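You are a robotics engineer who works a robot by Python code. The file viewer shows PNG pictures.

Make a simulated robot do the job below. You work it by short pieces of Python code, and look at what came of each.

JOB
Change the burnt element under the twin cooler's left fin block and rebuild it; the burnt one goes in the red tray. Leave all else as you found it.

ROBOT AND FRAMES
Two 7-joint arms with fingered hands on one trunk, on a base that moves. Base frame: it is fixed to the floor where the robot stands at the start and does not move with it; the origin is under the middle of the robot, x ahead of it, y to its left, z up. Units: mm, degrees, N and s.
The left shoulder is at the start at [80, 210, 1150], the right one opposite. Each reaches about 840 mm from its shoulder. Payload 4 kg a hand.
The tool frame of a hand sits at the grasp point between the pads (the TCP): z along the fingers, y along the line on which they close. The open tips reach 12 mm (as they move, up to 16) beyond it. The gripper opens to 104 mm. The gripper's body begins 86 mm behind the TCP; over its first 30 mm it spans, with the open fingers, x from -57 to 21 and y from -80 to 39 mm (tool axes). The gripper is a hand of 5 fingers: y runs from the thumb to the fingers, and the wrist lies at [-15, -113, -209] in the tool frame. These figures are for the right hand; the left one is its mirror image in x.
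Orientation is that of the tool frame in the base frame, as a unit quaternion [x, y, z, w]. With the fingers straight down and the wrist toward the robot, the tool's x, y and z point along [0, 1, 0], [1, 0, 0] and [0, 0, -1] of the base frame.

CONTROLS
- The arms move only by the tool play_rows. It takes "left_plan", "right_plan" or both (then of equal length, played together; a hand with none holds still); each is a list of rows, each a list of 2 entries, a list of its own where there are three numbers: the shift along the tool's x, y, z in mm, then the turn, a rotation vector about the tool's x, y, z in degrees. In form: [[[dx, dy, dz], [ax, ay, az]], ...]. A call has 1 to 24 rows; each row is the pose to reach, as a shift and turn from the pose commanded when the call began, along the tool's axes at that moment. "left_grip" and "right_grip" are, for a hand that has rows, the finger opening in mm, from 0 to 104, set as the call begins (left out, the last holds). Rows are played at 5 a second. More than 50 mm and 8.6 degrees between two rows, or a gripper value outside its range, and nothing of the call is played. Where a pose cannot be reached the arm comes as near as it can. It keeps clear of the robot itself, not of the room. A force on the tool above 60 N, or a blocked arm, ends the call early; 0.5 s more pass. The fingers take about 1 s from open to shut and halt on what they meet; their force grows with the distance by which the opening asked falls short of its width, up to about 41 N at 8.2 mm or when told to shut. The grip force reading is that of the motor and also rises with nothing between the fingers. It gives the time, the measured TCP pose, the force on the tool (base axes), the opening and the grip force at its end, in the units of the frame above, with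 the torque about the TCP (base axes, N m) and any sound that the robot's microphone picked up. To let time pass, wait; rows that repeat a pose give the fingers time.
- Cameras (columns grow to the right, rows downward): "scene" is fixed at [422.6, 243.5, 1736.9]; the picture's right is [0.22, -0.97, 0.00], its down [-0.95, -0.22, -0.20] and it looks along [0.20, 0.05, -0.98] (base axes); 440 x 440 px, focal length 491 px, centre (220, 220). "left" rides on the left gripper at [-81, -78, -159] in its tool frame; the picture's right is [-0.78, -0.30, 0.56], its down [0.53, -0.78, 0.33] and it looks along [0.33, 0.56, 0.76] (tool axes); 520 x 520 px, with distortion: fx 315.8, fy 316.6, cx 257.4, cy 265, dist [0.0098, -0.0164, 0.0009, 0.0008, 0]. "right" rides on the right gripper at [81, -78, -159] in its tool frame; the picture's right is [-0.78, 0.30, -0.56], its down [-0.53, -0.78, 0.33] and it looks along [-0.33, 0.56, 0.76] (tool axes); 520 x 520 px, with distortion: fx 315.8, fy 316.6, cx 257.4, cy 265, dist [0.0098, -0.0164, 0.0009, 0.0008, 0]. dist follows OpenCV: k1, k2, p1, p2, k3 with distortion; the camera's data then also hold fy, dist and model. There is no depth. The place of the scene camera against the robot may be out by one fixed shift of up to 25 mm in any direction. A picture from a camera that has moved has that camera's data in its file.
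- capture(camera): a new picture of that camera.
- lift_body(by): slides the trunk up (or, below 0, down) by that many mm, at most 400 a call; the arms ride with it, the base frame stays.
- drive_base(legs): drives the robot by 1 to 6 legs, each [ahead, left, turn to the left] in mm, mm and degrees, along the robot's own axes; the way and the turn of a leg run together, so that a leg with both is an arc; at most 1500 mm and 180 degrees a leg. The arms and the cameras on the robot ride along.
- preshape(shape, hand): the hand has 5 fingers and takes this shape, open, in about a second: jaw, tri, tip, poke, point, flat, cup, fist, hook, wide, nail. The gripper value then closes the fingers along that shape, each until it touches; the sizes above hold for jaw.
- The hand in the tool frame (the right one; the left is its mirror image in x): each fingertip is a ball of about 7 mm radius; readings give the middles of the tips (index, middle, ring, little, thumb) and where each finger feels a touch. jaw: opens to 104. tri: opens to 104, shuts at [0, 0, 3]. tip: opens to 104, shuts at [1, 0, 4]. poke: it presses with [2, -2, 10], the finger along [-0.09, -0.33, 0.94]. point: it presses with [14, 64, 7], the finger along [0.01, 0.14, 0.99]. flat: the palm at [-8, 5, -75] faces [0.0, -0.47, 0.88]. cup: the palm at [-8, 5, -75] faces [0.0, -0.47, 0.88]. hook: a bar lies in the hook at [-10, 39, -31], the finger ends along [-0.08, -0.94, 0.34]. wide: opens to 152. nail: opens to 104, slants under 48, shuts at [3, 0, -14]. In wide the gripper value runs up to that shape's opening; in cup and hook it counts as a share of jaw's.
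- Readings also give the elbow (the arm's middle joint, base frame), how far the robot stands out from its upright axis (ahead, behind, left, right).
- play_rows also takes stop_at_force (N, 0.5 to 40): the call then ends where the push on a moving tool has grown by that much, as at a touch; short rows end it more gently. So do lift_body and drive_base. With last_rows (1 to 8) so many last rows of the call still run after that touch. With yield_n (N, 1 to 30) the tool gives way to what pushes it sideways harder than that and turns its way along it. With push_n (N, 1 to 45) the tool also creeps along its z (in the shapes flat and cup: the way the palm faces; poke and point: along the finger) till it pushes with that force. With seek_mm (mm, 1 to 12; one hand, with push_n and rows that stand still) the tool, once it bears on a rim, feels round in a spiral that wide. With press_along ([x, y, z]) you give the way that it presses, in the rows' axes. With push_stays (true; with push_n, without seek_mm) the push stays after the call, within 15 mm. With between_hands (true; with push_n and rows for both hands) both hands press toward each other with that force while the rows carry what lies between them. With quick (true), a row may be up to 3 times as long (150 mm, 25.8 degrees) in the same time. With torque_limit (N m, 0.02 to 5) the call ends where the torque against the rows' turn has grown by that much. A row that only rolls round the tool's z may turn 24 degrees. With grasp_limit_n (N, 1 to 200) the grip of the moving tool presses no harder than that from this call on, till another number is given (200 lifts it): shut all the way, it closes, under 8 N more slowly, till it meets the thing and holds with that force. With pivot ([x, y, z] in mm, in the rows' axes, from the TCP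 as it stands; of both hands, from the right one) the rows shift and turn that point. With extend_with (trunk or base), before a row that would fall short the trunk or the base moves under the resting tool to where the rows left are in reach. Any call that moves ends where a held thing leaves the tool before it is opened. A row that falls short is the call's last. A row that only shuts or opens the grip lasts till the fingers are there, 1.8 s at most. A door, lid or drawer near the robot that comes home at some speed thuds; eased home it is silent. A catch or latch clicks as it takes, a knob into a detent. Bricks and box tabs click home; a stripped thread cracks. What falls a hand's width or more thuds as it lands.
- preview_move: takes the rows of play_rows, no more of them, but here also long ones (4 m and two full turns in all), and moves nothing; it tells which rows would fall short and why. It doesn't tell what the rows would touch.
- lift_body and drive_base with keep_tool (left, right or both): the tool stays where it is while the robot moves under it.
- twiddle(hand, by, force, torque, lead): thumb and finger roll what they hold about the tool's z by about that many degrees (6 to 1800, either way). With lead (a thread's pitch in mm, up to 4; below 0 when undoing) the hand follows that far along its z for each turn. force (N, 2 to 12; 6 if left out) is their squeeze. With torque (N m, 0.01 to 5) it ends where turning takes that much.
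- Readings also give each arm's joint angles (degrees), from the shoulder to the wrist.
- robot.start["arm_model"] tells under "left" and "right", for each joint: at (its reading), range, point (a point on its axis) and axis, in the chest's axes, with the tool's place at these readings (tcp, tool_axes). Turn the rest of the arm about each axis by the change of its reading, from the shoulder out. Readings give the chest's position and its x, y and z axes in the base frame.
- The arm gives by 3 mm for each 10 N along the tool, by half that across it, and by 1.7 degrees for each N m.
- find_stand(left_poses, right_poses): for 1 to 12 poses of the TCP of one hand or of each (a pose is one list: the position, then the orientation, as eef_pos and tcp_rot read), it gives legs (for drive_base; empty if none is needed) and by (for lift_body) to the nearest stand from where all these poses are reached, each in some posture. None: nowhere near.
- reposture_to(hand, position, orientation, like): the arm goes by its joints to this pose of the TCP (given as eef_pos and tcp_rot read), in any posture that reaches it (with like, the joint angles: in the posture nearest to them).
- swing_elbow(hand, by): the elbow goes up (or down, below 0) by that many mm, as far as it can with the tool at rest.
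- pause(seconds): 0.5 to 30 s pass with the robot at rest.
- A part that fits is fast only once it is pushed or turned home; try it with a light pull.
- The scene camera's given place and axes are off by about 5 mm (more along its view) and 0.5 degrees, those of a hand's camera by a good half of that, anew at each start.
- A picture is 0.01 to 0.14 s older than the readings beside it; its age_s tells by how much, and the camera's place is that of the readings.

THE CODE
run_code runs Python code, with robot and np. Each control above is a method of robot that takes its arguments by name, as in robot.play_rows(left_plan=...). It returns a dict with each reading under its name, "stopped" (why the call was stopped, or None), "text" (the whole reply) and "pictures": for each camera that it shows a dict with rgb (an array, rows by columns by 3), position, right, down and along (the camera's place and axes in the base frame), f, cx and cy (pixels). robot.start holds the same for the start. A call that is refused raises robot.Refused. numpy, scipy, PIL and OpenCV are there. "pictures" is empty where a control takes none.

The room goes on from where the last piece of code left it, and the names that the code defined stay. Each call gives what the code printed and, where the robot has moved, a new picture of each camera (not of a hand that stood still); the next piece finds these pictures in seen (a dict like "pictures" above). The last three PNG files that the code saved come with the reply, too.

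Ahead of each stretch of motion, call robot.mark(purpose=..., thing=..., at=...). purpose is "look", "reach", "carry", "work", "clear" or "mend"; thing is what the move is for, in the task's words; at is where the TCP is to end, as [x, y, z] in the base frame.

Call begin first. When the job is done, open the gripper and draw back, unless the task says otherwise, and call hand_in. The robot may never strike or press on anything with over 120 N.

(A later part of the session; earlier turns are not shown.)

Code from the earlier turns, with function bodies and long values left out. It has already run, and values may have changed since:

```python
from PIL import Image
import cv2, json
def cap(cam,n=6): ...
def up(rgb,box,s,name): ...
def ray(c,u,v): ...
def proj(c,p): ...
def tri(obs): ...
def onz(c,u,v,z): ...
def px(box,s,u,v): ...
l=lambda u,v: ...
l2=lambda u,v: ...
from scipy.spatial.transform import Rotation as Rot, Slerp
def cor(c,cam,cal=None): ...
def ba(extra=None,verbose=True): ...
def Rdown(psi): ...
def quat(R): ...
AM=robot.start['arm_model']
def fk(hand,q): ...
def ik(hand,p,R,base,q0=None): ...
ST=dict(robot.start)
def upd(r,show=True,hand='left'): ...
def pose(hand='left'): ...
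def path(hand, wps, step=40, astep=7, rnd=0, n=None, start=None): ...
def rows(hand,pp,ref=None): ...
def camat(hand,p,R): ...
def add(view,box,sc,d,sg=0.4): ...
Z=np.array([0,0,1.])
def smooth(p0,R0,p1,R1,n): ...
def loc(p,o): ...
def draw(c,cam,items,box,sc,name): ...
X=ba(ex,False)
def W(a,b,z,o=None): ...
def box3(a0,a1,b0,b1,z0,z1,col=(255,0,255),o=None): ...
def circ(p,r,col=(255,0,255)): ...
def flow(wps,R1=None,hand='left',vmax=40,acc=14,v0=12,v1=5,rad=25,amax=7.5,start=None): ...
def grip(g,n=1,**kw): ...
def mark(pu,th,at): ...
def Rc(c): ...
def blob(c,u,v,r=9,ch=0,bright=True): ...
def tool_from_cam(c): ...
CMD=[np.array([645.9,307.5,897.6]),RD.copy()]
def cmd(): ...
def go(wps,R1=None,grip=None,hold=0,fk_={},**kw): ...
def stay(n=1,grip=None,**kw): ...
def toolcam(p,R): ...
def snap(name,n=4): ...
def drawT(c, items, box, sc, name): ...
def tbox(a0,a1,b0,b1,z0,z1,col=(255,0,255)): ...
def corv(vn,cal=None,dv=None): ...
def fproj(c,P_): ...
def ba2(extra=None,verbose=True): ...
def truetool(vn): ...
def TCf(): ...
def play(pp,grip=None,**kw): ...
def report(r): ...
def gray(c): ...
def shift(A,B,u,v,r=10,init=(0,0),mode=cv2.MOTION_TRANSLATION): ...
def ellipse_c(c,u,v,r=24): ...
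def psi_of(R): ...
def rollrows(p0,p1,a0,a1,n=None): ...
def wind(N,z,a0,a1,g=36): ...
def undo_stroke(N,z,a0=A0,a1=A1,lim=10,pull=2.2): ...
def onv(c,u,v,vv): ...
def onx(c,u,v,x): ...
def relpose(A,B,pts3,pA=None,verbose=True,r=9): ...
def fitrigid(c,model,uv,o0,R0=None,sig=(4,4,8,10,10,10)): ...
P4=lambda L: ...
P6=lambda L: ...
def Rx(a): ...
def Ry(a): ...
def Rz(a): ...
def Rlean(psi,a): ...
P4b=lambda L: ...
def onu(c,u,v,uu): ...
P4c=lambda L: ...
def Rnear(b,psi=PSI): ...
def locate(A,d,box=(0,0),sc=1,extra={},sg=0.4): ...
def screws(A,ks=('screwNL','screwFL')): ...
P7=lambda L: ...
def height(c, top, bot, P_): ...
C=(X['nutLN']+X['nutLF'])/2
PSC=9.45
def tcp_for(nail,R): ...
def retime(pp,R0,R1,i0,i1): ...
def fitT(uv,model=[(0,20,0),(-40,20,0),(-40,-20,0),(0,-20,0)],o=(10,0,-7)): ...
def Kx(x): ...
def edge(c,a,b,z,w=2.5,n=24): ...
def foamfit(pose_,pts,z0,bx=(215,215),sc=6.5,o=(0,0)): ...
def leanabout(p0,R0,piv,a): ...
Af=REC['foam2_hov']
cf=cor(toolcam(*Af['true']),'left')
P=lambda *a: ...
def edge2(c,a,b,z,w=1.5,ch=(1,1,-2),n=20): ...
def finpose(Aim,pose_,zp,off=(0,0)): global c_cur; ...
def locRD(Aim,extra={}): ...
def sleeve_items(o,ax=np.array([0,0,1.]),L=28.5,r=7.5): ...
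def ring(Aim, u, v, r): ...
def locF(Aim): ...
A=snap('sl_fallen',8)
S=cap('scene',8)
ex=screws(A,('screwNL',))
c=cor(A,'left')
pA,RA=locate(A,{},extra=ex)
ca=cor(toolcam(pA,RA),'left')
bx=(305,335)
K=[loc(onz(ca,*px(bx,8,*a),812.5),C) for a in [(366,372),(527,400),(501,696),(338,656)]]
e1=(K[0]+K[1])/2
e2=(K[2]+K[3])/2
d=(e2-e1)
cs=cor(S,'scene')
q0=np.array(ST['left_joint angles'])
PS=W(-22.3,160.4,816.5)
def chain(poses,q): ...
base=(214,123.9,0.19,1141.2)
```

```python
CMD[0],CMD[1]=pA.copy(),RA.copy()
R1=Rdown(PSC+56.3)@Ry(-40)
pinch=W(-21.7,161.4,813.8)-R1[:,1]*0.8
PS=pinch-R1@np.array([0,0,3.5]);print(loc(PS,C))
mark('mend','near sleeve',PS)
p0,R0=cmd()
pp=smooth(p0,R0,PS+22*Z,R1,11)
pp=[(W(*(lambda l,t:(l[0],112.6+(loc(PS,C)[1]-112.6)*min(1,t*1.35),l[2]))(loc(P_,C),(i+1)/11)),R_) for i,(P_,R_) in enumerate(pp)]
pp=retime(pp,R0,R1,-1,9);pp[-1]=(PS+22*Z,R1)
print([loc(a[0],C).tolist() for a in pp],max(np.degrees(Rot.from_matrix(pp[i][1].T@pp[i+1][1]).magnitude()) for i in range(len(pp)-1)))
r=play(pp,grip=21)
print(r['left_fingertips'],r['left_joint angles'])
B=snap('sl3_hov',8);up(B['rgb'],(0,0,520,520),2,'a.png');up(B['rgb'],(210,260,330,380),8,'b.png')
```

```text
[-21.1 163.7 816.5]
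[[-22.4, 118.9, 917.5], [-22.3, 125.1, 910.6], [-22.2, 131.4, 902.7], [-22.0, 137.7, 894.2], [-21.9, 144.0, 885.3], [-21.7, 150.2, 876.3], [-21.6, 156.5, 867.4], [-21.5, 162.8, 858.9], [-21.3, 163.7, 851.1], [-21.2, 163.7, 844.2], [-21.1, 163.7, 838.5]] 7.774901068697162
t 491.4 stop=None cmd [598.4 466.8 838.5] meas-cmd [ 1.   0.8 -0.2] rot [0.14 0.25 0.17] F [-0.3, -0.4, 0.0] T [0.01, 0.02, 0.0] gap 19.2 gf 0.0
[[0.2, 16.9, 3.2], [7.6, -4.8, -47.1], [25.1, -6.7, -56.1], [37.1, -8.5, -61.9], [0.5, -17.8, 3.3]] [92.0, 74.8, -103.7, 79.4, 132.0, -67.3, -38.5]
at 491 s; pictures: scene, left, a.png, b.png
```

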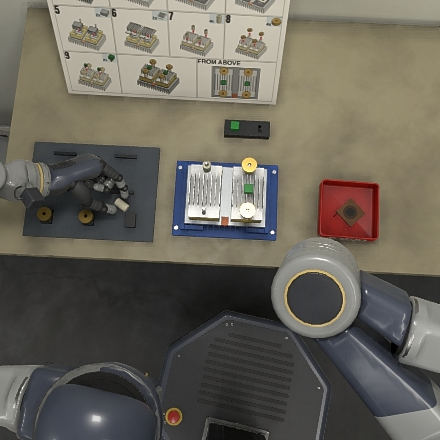

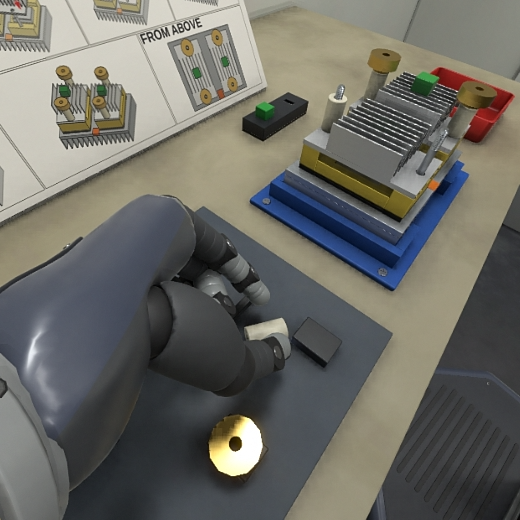

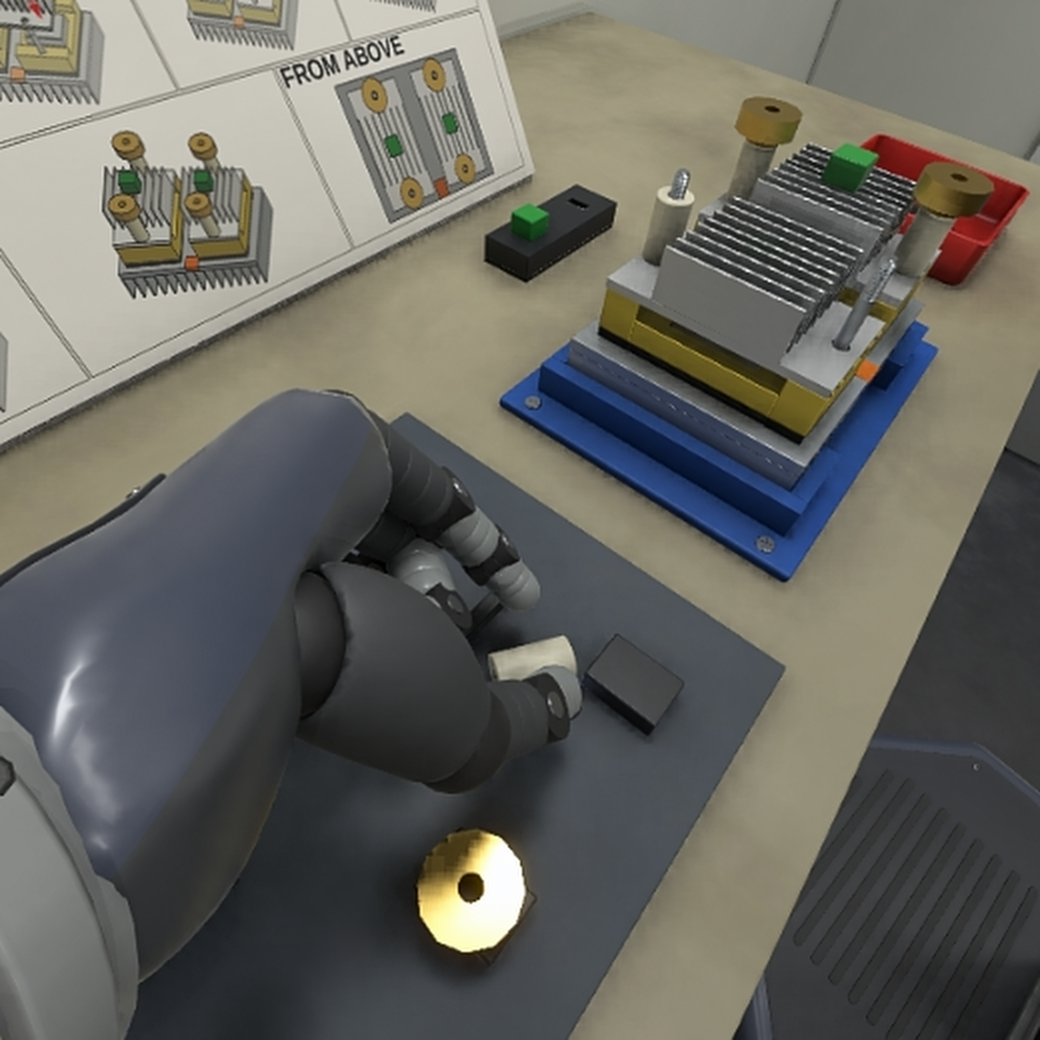

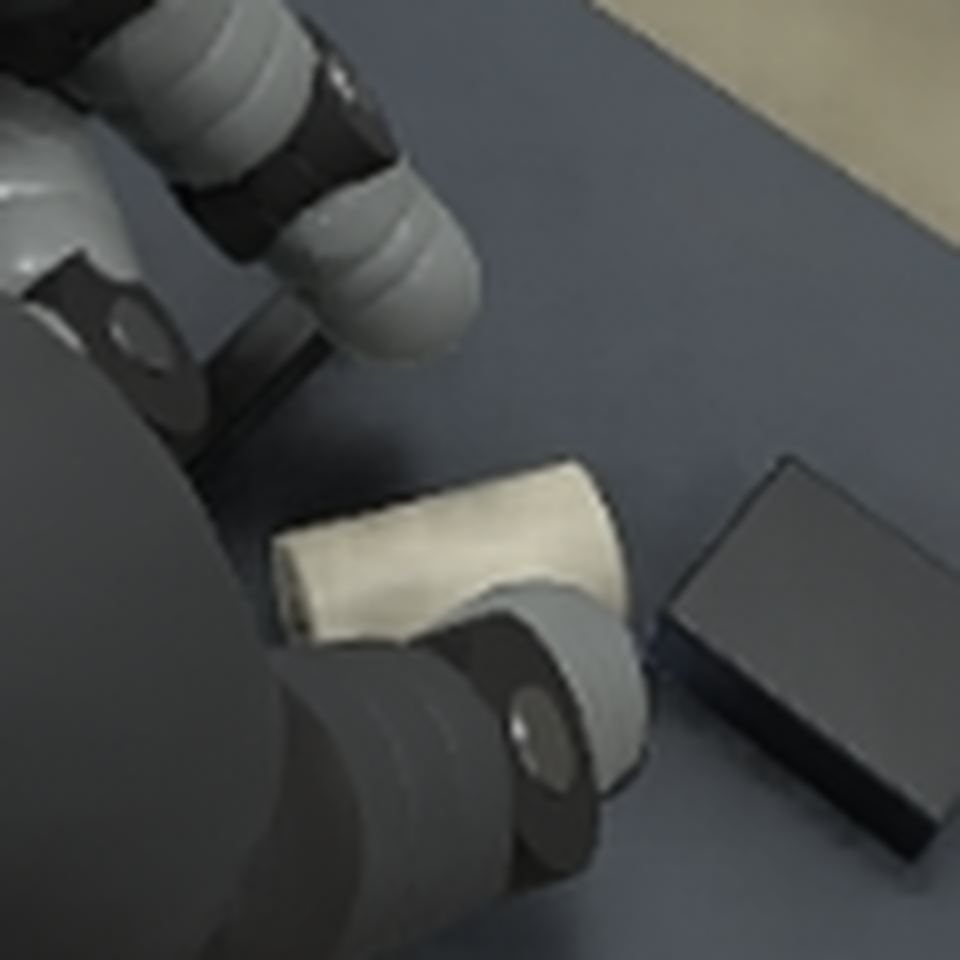

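```python
ex=screws(B);c=cor(B,'left')
for k in('nutRN','nutRF'): ex[k]=blob(B,*proj(c,X[k]),r=5,bright=False)
ex['matNR']=px((0,0),2,786,667);ex['matFR']=px((0,0),2,408,412)
pB,RB=locate(B,{},extra=ex)
E1,E2=W(-30,149.05,812.5),W(-15.25,171.2,812.5);axw=(E2-E1)/np.linalg.norm(E2-E1)
def cyl(o,ax,L,r=7.5,col=(255,0,255)):
    e1=np.cross(ax,[0.3,0.2,1]);e1/=np.linalg.norm(e1);e2=np.cross(ax,e1)
    return [([o+ax*l+r*(np.cos(t)*e1+np.sin(t)*e2) for t in np.linspace(0,6.29,40)],col) for l in (0,L)]
draw(dict(toolcam(pB,RB),rgb=B['rgb']),'left',cyl(E1,axw,26.6)+[([W(1,140,812.6),W(1,183.5,812.6)],(0,255,0))],(225,285,305,365),12,'a.png')
cb=cor(toolcam(pB,RB),'left')
t=tri([(cb,*blob(B,235.3,443.3,r=11,bright=False)),(cf,*blob(Af,360.3,154.5,r=6,bright=False))]);print('nutN',loc(t[0],C),t[1])
```

```text
rms 0.53 true [-20.9 164.9 839.6] true-cmd [0.03 1.16 1.16] [0.17 0.22 0.09]
nutN [-50.  223.2 830.1] [1.2, 1.2]
at 491 s; pictures: a.png
```

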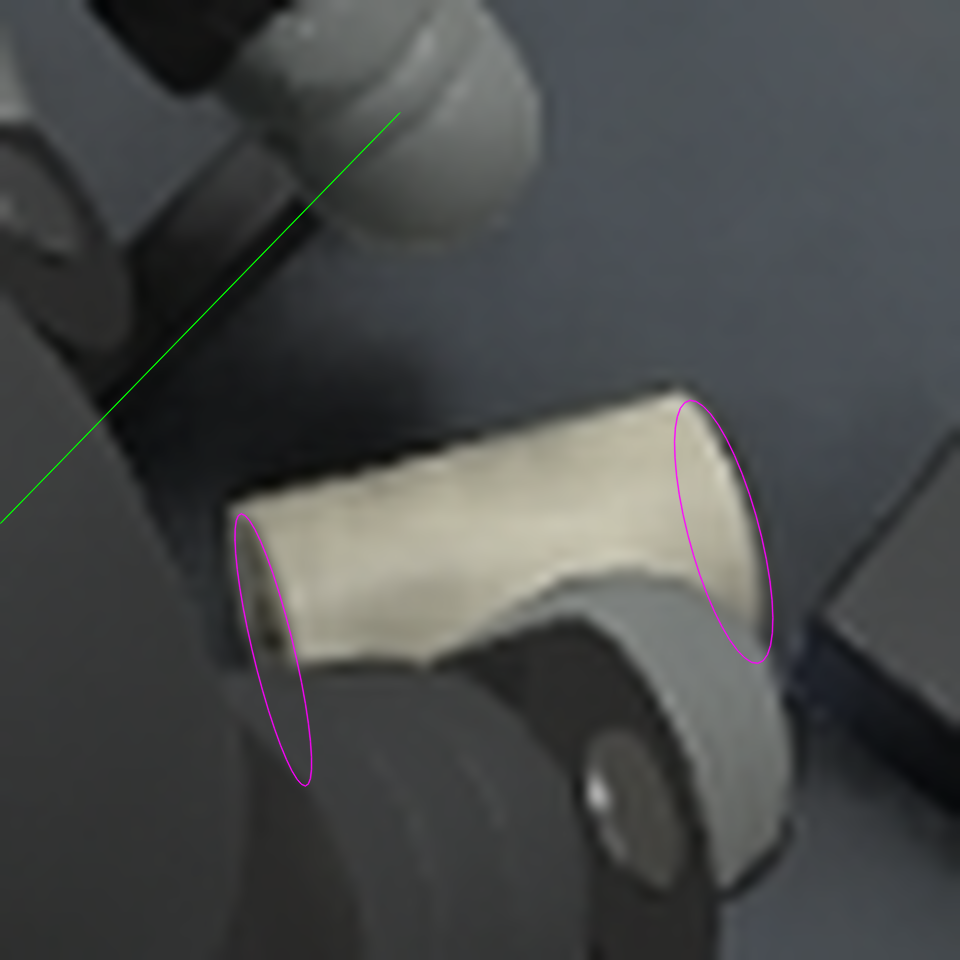

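```python
CMD[0]=pB.copy()
r=play([(PS+d*Z,R1) for d in (19,15,11,8,5.5,3.5,2,0.8,-0.2,-1.2)],stop_at_force=1.8)
print(r['left_fingertips'],r.get('left_touch'))
B2=snap('sl3_dn',8);up(B2['rgb'],(215,260,315,360),9,'a.png')
ex=screws(B2);c=cor(B2,'left')
for k in('nutRN','nutRF'): ex[k]=blob(B2,*proj(c,X[k]),r=5,bright=False)
p2,R2=locate(B2,{},extra=ex)
print([loc(p2+R2@t,C) for t in np.array(r['left_fingertips'])[[0,4]]],[loc(p2+R2@np.array(t),C) for t in (r.get('left_touch') or []) if t])
```

```text
planned end [598.4 466.8 815.3]
t 493.7 stop=stopped in row 9 (left hand): the force on the tool changed by as much as was asked; the commanded pose now lies on the row's line, as far along as the tool got cmd [598.4 466.8 816.9] meas-cmd [ 1.2 -0.   0. ] rot [0.11 0.1  0.23] F [0.3, -0.6, 0.5] T [-0.01, -0.04, 0.0] gap 19.5 gf 0.1
[[0.2, 16.9, 3.2], [7.6, -4.8, -47.1], [25.1, -6.7, -56.1], [37.1, -8.5, -61.9], [0.5, -17.8, 3.3]] None
rms 0.20 true [-21.1 162.7 818. ] true-cmd [ 0.23 -0.98  1.12] [0.22 0.11 0.08]
[array([ -8. , 151.8, 815.4]), array([-36.8, 171.1, 815.2])] []
at 494 s; pictures: scene, left, a.png
```

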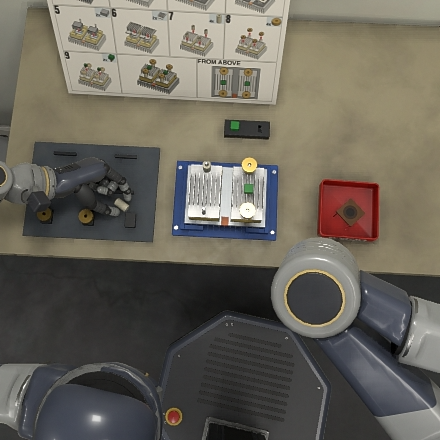

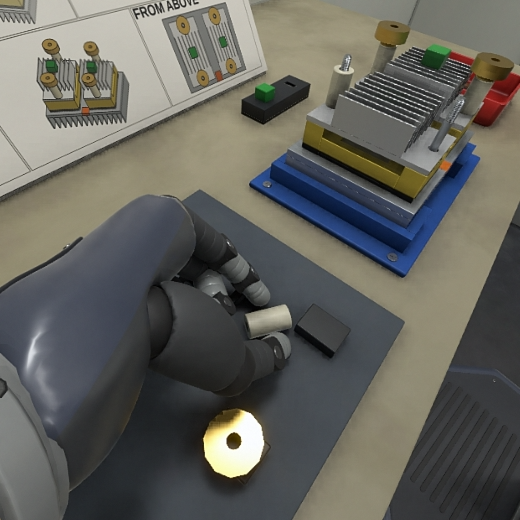

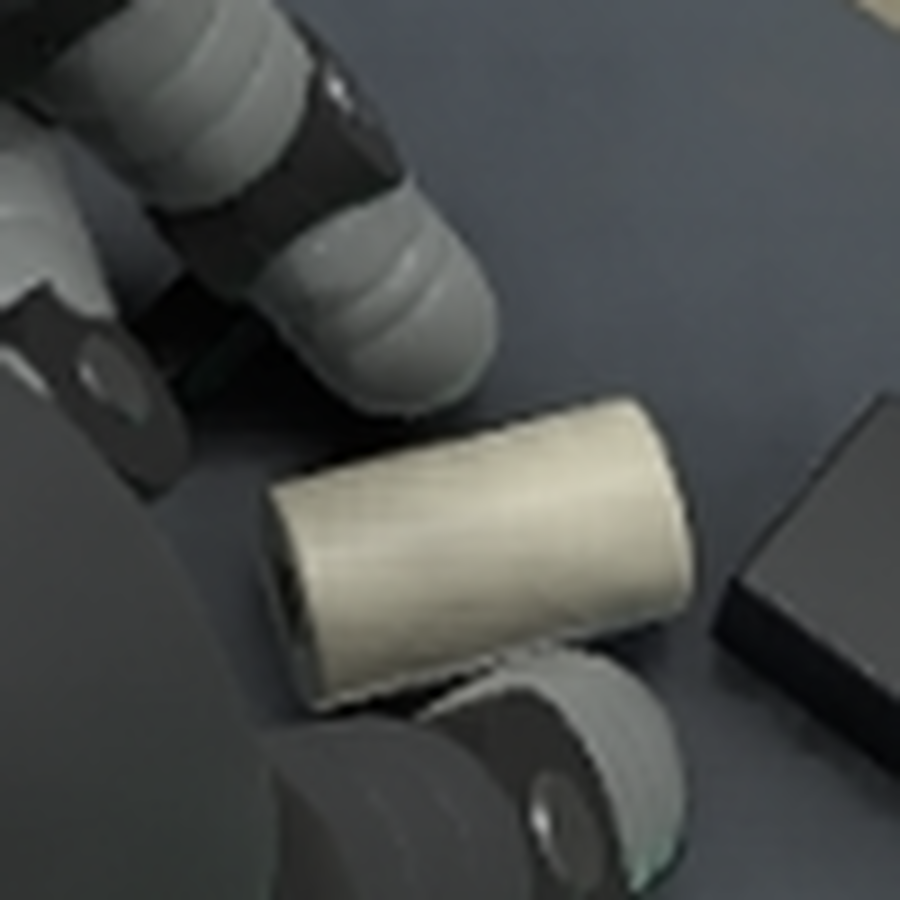

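```python
CMD[0]=p2.copy()
dn=(R1.T@(-Z)).round(3).tolist()
m0=pose()[0].copy();c0_=cmd()[0]
r=play([(c0_-1.0*Z,R1),(c0_-1.8*Z,R1),(c0_-1.8*Z,R1)])
print(r['left_fingertips'],r.get('left_touch'),pose()[0]-m0)
B3=snap('sl3_dn2',8);up(B3['rgb'],(215,260,315,360),9,'a.png')
```

```text
t 494.6 stop=None cmd [598.7 465.9 816.2] meas-cmd [1.1 0.9 0.4] rot [0.1  0.04 0.08] F [-0.5, 1.5, 4.3] T [0.01, 0.01, -0.01] gap 19.4 gf 0.1
    {'left_touch': [[4.8, 19.5, 10.3], None, None, None, [5.1, -19.4, 11.8]]}
[[0.2, 16.9, 3.2], [7.6, -4.8, -47.1], [25.1, -6.7, -56.1], [37.1, -8.5, -61.9], [-1.2, -18.0, 3.2]] [[4.8, 19.5, 10.3], None, None, None, [5.1, -19.4, 11.8]] [ 0.2  0.  -0.3]
at 495 s; pictures: scene, a.png
```

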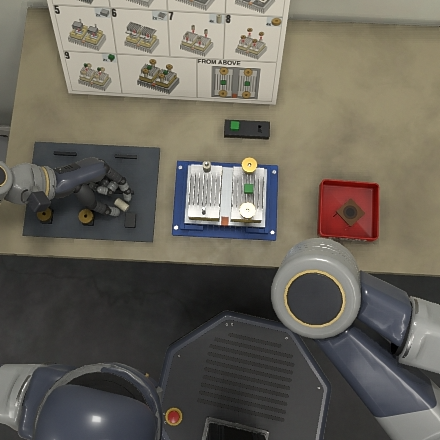

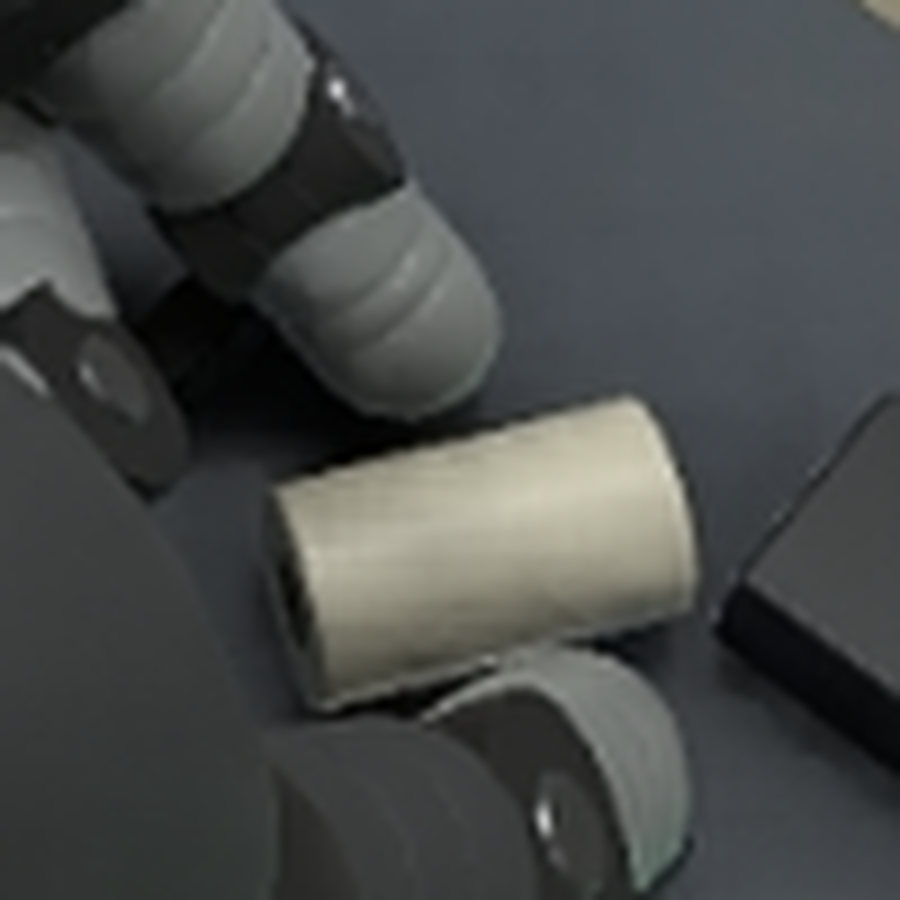

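```python
g=cmd()[0]+0.6*Z
r=play([(g,R1)]*8,grip=0,grasp_limit_n=8)
print(r['left_fingertips'],r.get('left_touch'))
B4=snap('sl3_grip',8)
r=play([(g+d*Z,R1) for d in (1,2.5,5,8,10,10,10,10)])
print(r['left_fingertips'],r.get('left_touch'))
B5=snap('sl3_up',8)
im=np.hstack([cv2.resize(c['rgb'][280:355,230:305],None,fx=7.4,fy=7.4,interpolation=cv2.INTER_LANCZOS4) for c in [B3,B4,B5]]);Image.fromarray(im).save('a.png')
```

```text
t 496.7 stop=None cmd [598.7 465.9 816.8] meas-cmd [ 1.1  0.4 -1.5] rot [0.11 0.1  0.23] F [-0.22, 0.18, 2.37] T [-0.02, -0.01, 0.0] gap 9.0 gf 3.8
    {'left_touch': [[-1.4, 7.6, 5.2], None, None, None, [1.3, -10.2, 6.0]]}
[[-0.8, 11.1, 4.8], [8.0, -3.2, -54.4], [24.6, -4.3, -62.8], [37.2, -6.0, -68.1], [-0.8, -14.1, 3.2]] [[-1.4, 7.6, 5.2], None, None, None, [1.3, -10.2, 6.0]]
t 498.5 stop=None cmd [598.7 465.9 826.8] meas-cmd [ 0.5  0.3 -0.6] rot [0.11 0.1  0.23] F [-0.13, -0.29, -0.1] T [-0.02, 0.01, 0.01] gap 9.6 gf 3.9
    {'left_touch': [[-0.8, 6.0, 3.6], None, None, None, [-1.1, -8.9, 3.0]]}
[[-0.8, 11.1, 4.8], [8.0, -3.2, -54.4], [25.7, -4.5, -62.0], [36.2, -6.2, -67.9], [-0.8, -14.1, 3.2]] [[-0.8, 6.0, 3.6], None, None, None, [-1.1, -8.9, 3.0]]
at 499 s; pictures: scene, left, a.png
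```

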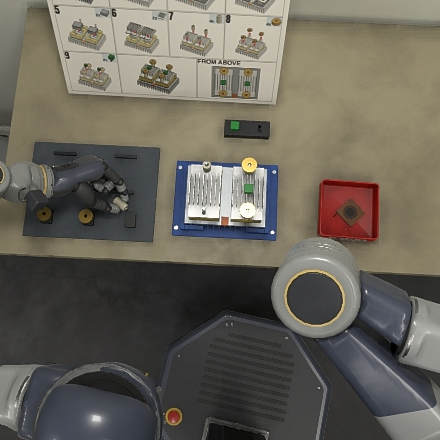

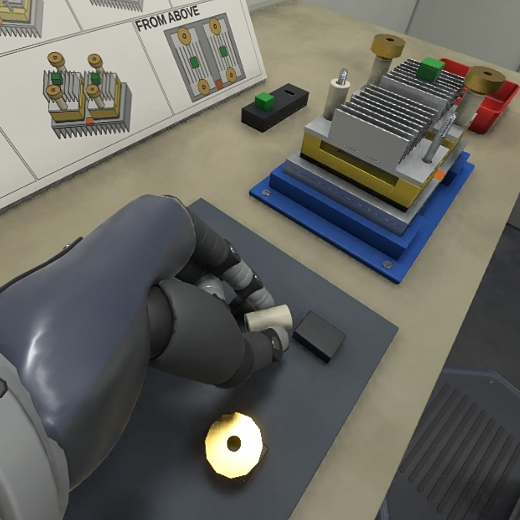

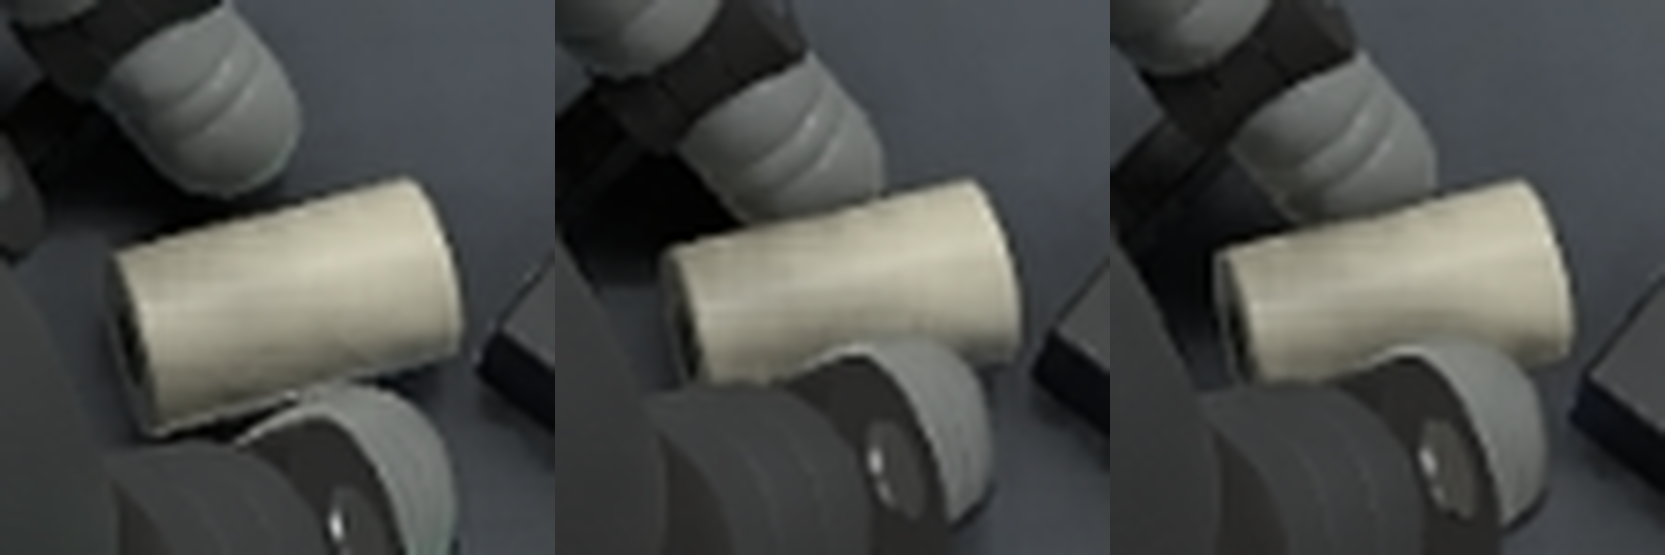

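```python
ex=screws(B4);c=cor(B4,'left')
for k in('nutRN','nutRF'): ex[k]=blob(B4,*proj(c,X[k]),r=5,bright=False)
p4,R4=locate(B4,{},extra=ex)
def cylfit(Aim,o,ax,L=26.4,r=7.5,pts=None,sig=(0.3,2,0.3)):
    pass
cb=cor(toolcam(p4,R4),'left');c_cur=cb
# upper silhouette line and end arcs, in world, from the picture on the mat
draw(dict(toolcam(p4,R4),rgb=B4['rgb']),'left',cyl(E1,axw,26.6),(230,285,305,350),13,'a.png')
oS=(E1-p4)@R4;aS=R4.T@axw;print('bottom centre',oS,'axis',aS)
drawT(B5,cyl(oS,aS,26.6),(230,285,305,350),13,'b.png')
```

```text
rms 0.26 true [-20.8 162.5 818. ] true-cmd [ 0.29 -0.18  1.23] [ 0.23  0.3  -0.01]
bottom centre [-8.93676276 -0.16718221 14.70926602] axis [ 0.76699851 -0.00086749 -0.64164829]
at 499 s; pictures: a.png, b.png
```

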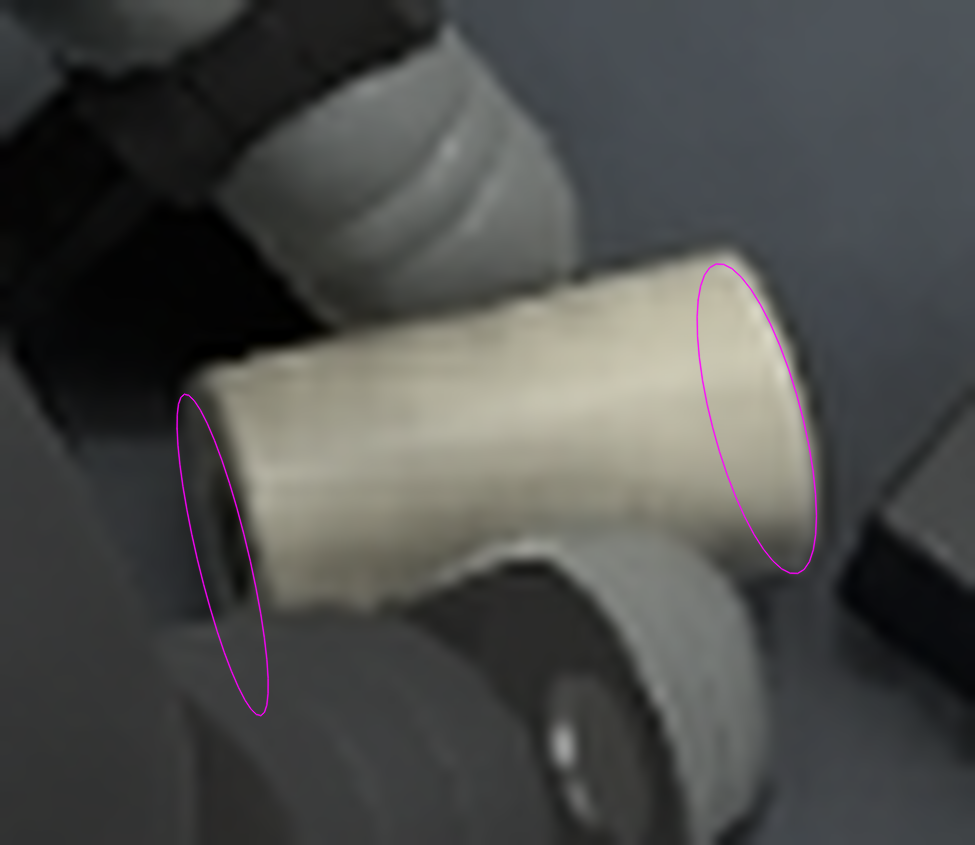

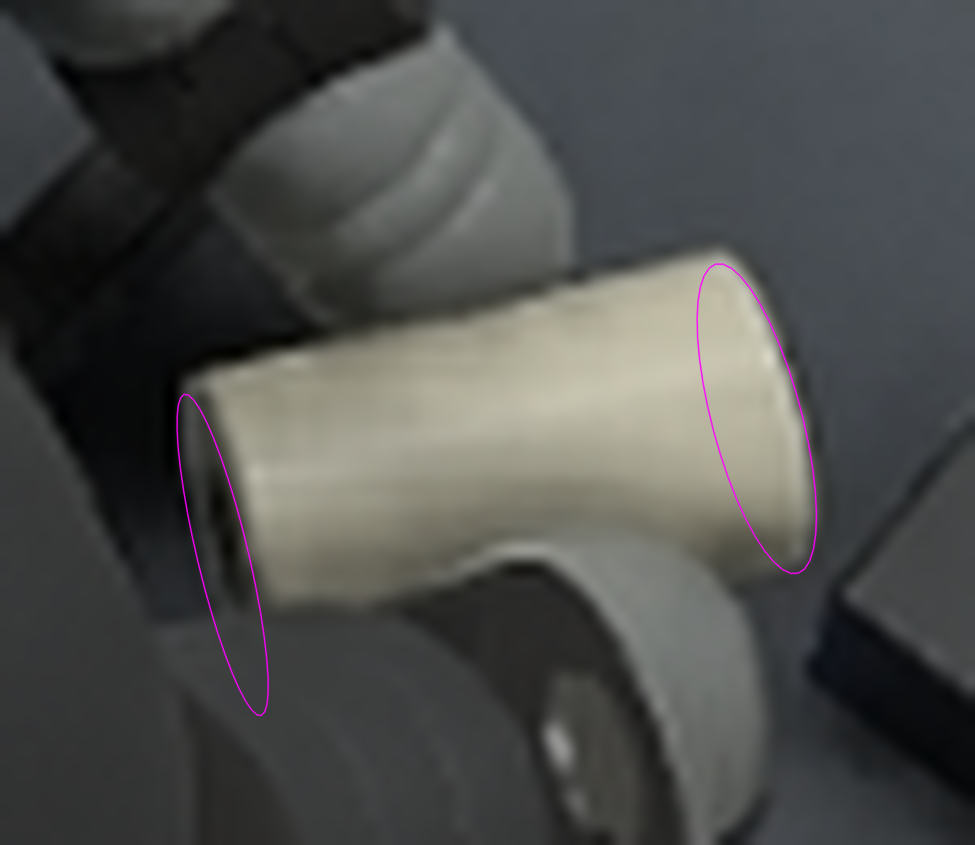

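```python
oS=np.array([-8.9,0.55,14.6])
R2=Rdown(PSC-50)@Ry(50);print(R2@aS)
HV=W(-40.7,-0.4,904)-R2@oS;print(loc(HV,C))
p0,R0=cmd()
mid=W(-28,150,880)
n=18
pp=[]
for i in range(1,n+1):
    t=i/n;pp.append((p0+(mid-p0)*[t,t,1-(1-t)**1.6],R0))
pp=retime(pp,R0,R2,-1,n-1)
print(max(np.degrees(Rot.from_matrix(pp[i][1].T@pp[i+1][1]).magnitude()) for i in range(len(pp)-1)))
pv=robot.preview_move(left_plan=rows('left',pp+[(HV+8*Z,R2),(HV-24*Z,R2)],cmd()));print(pv['text'])
for P_,R_ in pp[::3]:
    print(loc(P_,C),'cam',loc(P_+R_@[-81,-78,-159],C),'wrist',loc(P_+R_@[15,-113,-209],C),'little',loc(P_+R_@[46,18,-48],C))
```

```text
[ 1.69311006e-03 -3.06939550e-04  9.99998520e-01]
[-43.8   4.1 920.2]
8.280487907897003
every row is in reach
left fingertips at the last pose, as now bent (base frame): [[597.0, 296.0, 892.0], [576.0, 332.0, 937.0], [582.0, 330.0, 954.0], [584.0, 329.0, 966.0], [613.0, 316.0, 892.0]]
[-21.4 162.  831.5] cam [ -72.1  240.7 1002.2] wrist [-34.7 346.2 981.7] little [ 32.1 203.9 842.7]
[-22.6 159.9 844.4] cam [-99.1 250.  999.2] wrist [-36.4 344.8 993.7] little [ 33.6 189.6 871.1]
[-23.8 157.8 855.8] cam [-120.1  267.6  984.6] wrist [ -37.6  343.6 1004. ] little [ 26.8 173.1 900. ]
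[-24.9 155.7 865.5] cam [-126.3  290.5  962.7] wrist [ -38.2  342.4 1012.5] little [ 10.4 158.2 924.5]
[-26.1 153.5 873.2] cam [-115.9  312.3  941.3] wrist [ -38.2  341.  1019.4] little [-12.1 148.3 940.4]
[-27.2 151.4 878.4] cam [-94.8 327.6 926.4] wrist [ -38.1  339.2 1024.3] little [-34.3 144.3 946.6]
at 499 s; pictures: scene
```

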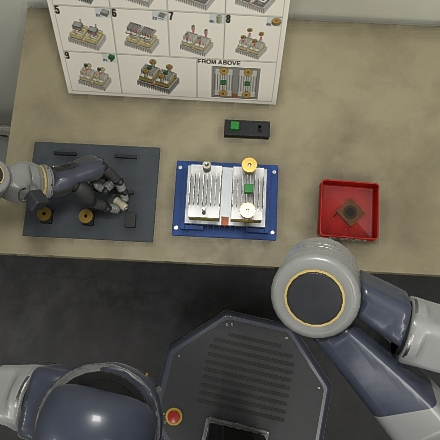

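```python
mark('mend','near sleeve',HV-24*Z)
mid=W(-28,145,866)
pp=[(p0+(mid-p0)*[i/n,i/n,1-(1-i/n)**1.3],R0) for i in range(1,n+1)]
pp=retime(pp,R0,R2,-1,n-1)
r=play(pp)
print(r['left_fingertips'],r.get('left_touch'),r['left_joint angles'])
B6=snap('sl3_turned',6)
drawT(B6,cyl(oS,aS,26.6),(230,285,305,350),13,'a.png')
```

```text
t 502.6 stop=None cmd [594.7 447.2 866. ] meas-cmd [ 1.   0.3 -1.3] rot [ 0.33  0.19 -0.13] F [-0.3, -0.4, 0.6] T [0.04, -0.03, 0.01] gap 10.3 gf 3.6
    {'left_touch': [[-1.3, 6.0, 4.3], None, None, None, [-1.0, -6.8, 3.8]]}
[[-0.8, 11.1, 4.8], [8.0, -3.2, -54.4], [26.0, -6.1, -61.9], [35.9, -7.1, -67.2], [-0.4, -13.1, 3.8]] [[-1.3, 6.0, 4.3], None, None, None, [-1.0, -6.8, 3.8]] [93.8, 60.9, -85.1, 84.6, 119.3, -95.9, -154.9]
at 503 s; pictures: scene, left, a.png
```

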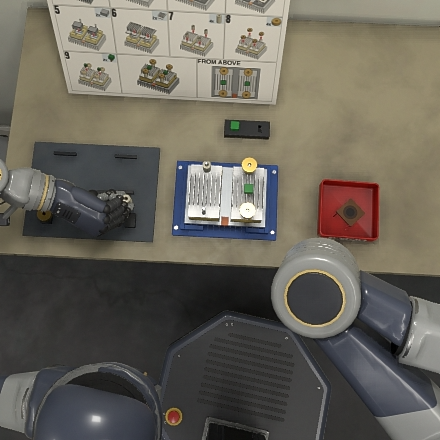

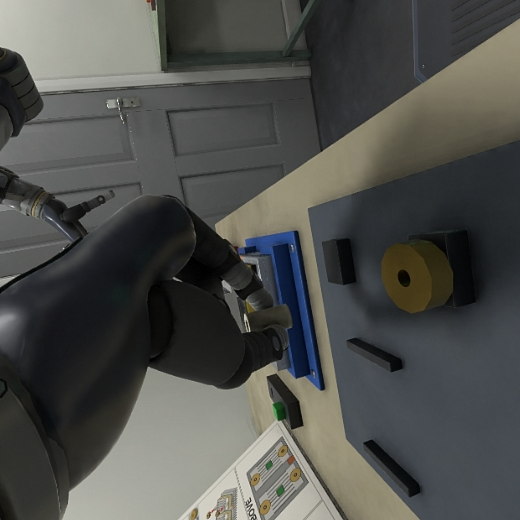

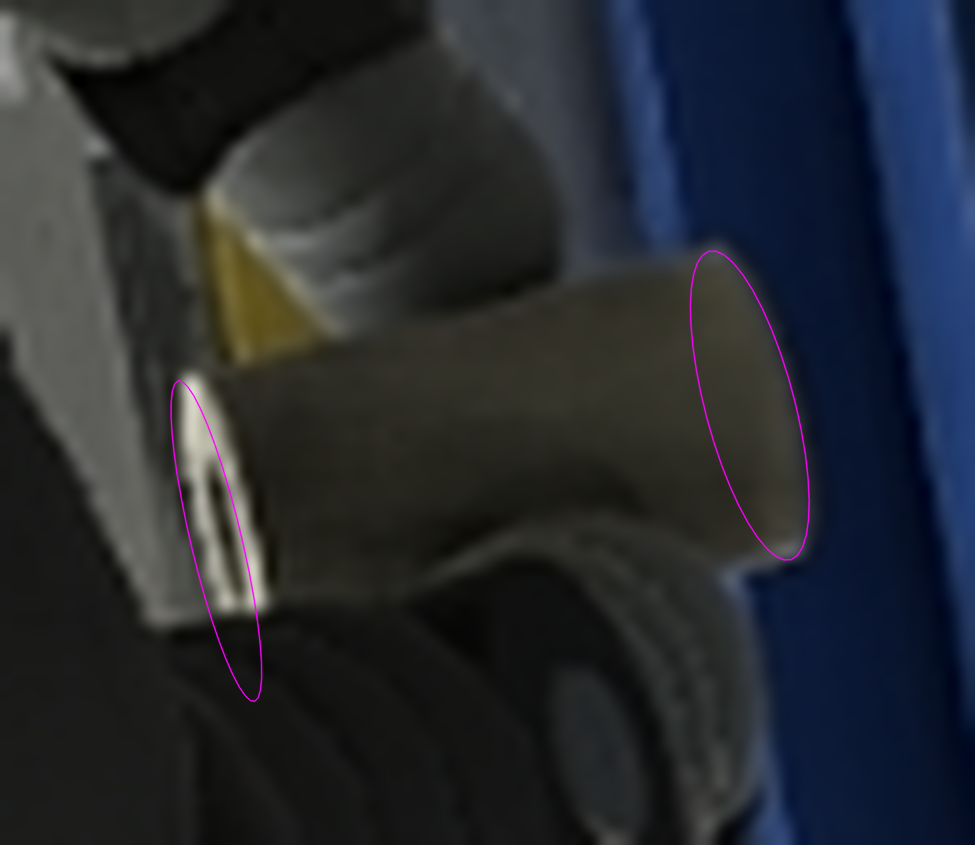

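```python
pp=flow([W(-38,85,929),HV+9*Z,HV],R2,start=cmd(),vmax=24,acc=7,v0=7,v1=4,rad=14)
print([loc(a[0],C).tolist() for a in pp])
r=play(pp)
print(r['left_fingertips'],r.get('left_touch'),r['left_joint angles'])
B7=snap('sl3_over',8);S=cap('scene',8)
up(B7['rgb'],(0,0,520,520),2,'a.png');up(B7['rgb'],(230,260,360,380),8,'b.png');up(S['rgb'],(180,185,230,235),18,'c.png')
```

```text
[[-29.1, 138.5, 872.8], [-30.8, 127.9, 884.0], [-33.3, 113.5, 899.1], [-35.8, 98.3, 915.1], [-38.1, 79.9, 926.6], [-39.9, 58.0, 929.1], [-41.5, 35.8, 929.1], [-42.9, 17.2, 929.2], [-43.7, 5.0, 926.7], [-43.8, 4.1, 920.2]]
t 505.2 stop=None cmd [602.3 305.7 920.2] meas-cmd [-1.2  0.9 -1.2] rot [ 0.06 -0.09 -0.07] F [0.0, -0.7, 0.6] T [-0.03, -0.03, 0.01] gap 9.9 gf 3.9
    {'left_touch': [[-0.9, 5.8, 4.4], None, None, None, [-0.4, -7.4, 3.0]]}
[[-0.8, 11.1, 4.8], [8.0, -3.2, -54.4], [25.0, -4.7, -61.9], [35.9, -7.1, -67.2], [-1.7, -14.5, 3.4]] [[-0.9, 5.8, 4.4], None, None, None, [-0.4, -7.4, 3.0]] [87.1, 60.4, -85.7, 108.4, 116.7, -78.2, -130.8]
at 505 s; pictures: scene, left, a.png, b.png, c.png
```

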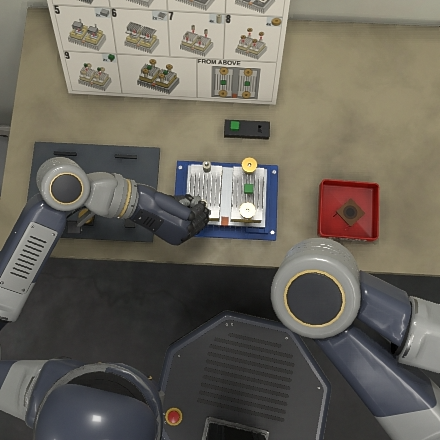

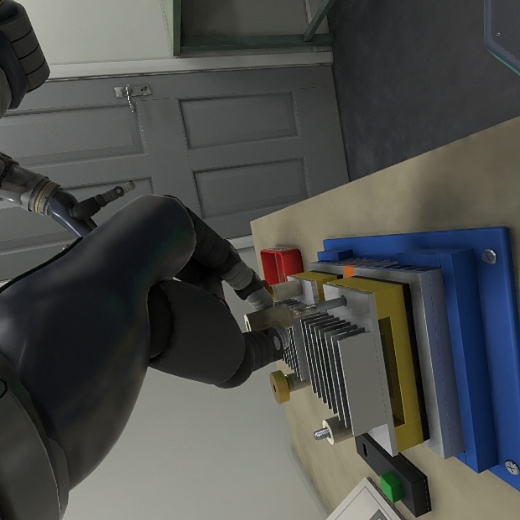

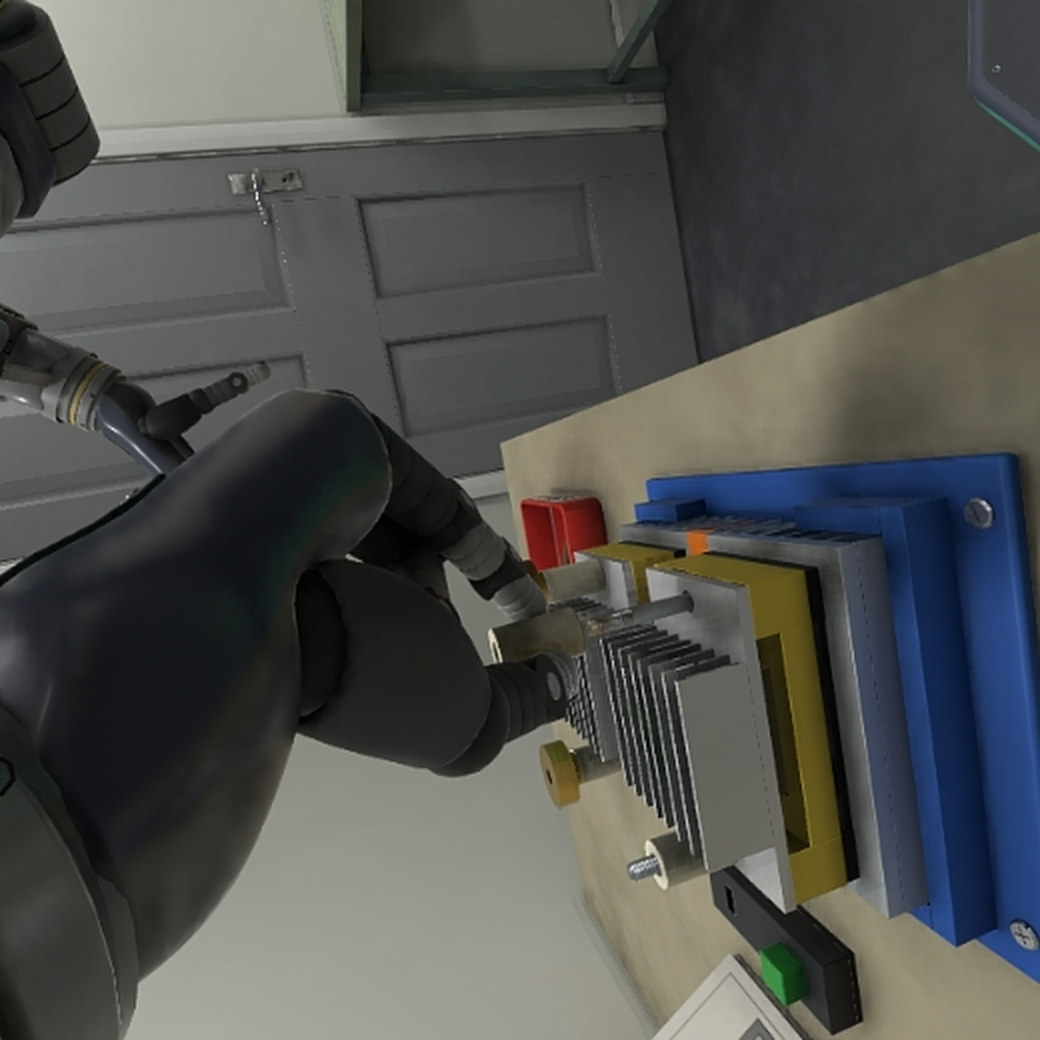

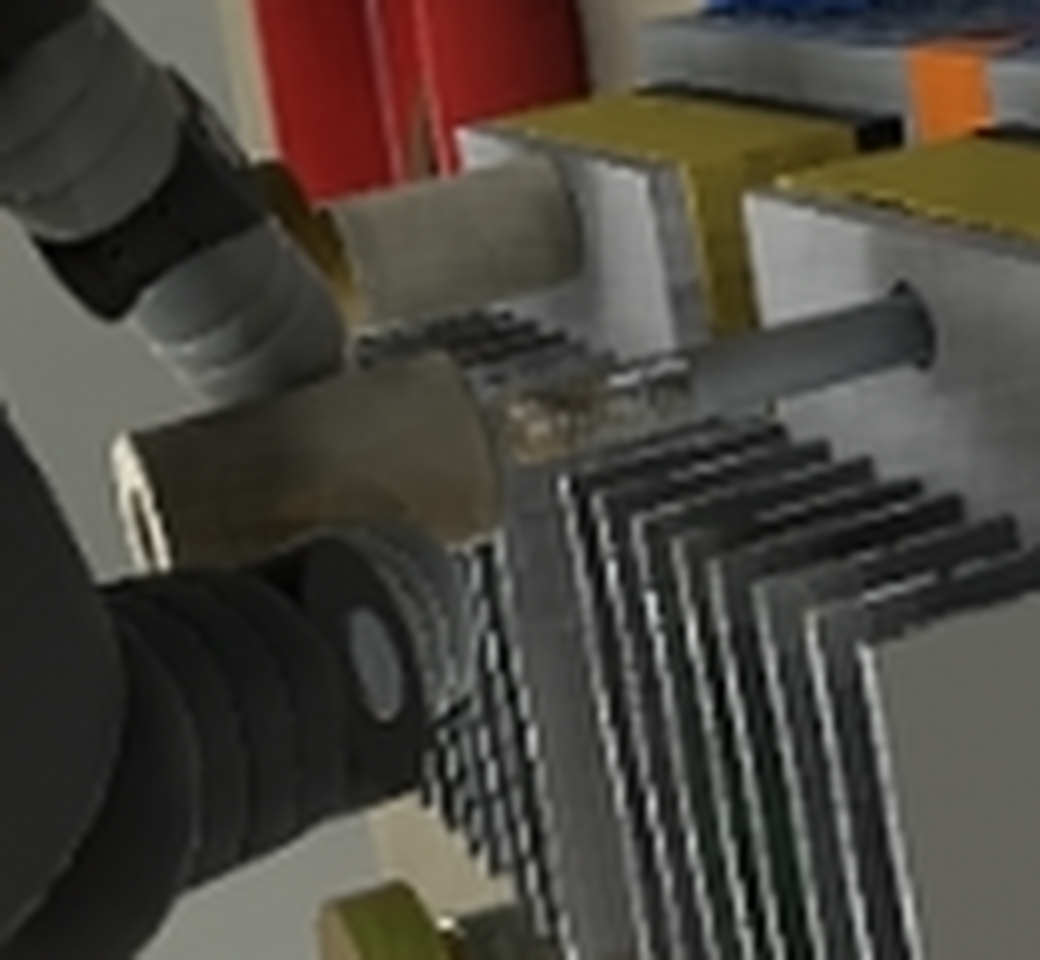

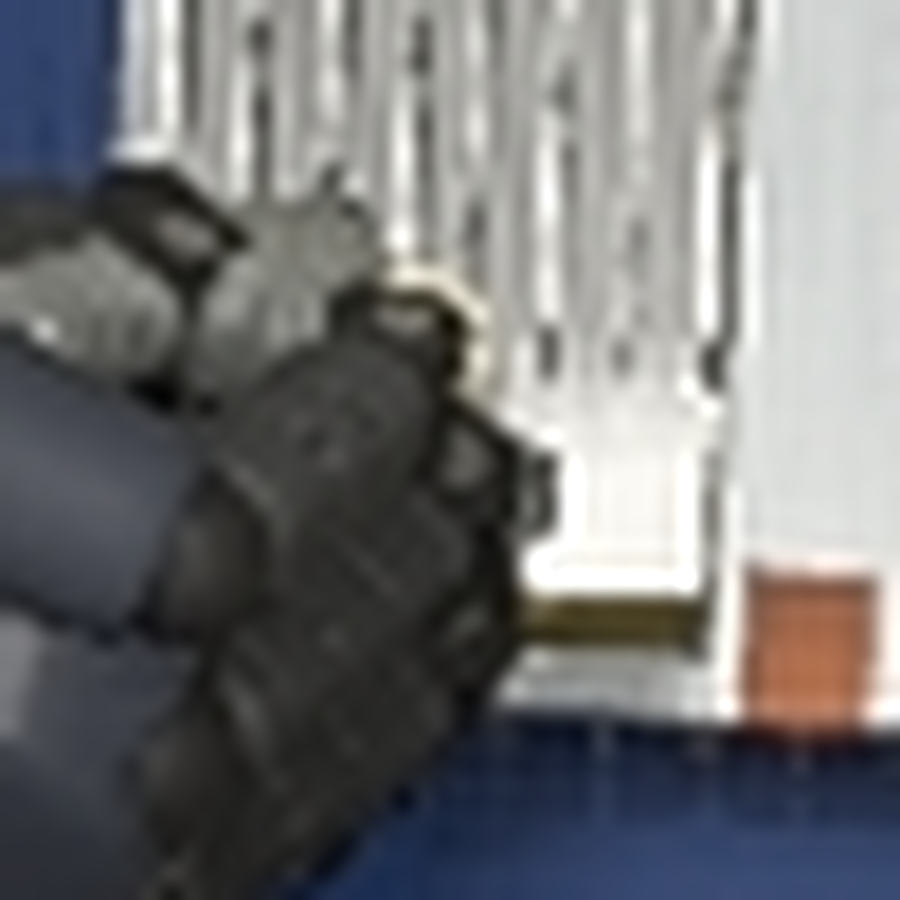

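```python
up(B7['rgb'],(470,235,520,285),10,'c.png')
ex={'screwNL':(489.3,256.3),'screwFL':blob(B7,511.5,467.5,r=7),'studF':(315.8,435),'nutRF':(274.6,387.6),'studN':px((230,260),8,517,428)}
p7,R7=locate(B7,{},extra=ex,sg=0.6)
print('bottom',loc(p7+R7@oS,C),'axis',loc(C+R7@aS*100,C)[:2]/100*57.3)
it=cyl(p7+R7@oS,R7@aS,26.4)+[circ(W(-40.65,-0.45,z),3,(0,255,0)) for z in (900,885,864.5)]
draw(dict(toolcam(p7,R7),rgb=B7['rgb']),'left',it,(240,285,355,350),9,'a.png')
draw(S,'scene',cyl(p7+R7@oS,R7@aS,26.4)+[([X['orange']],(0,255,0)),circ(X['nutRN'],13.25,(0,255,0))],(185,190,260,230),14,'b.png')
```

```text
rms 0.25 true [-43.2   3.9 920.9] true-cmd [ 0.6  -0.19  0.74] [ 0.07 -0.09 -0.01]
bottom [-4.010e+01 -7.000e-01  9.047e+02] axis [-0.     -0.0573]
at 505 s; pictures: c.png, a.png, b.png
```

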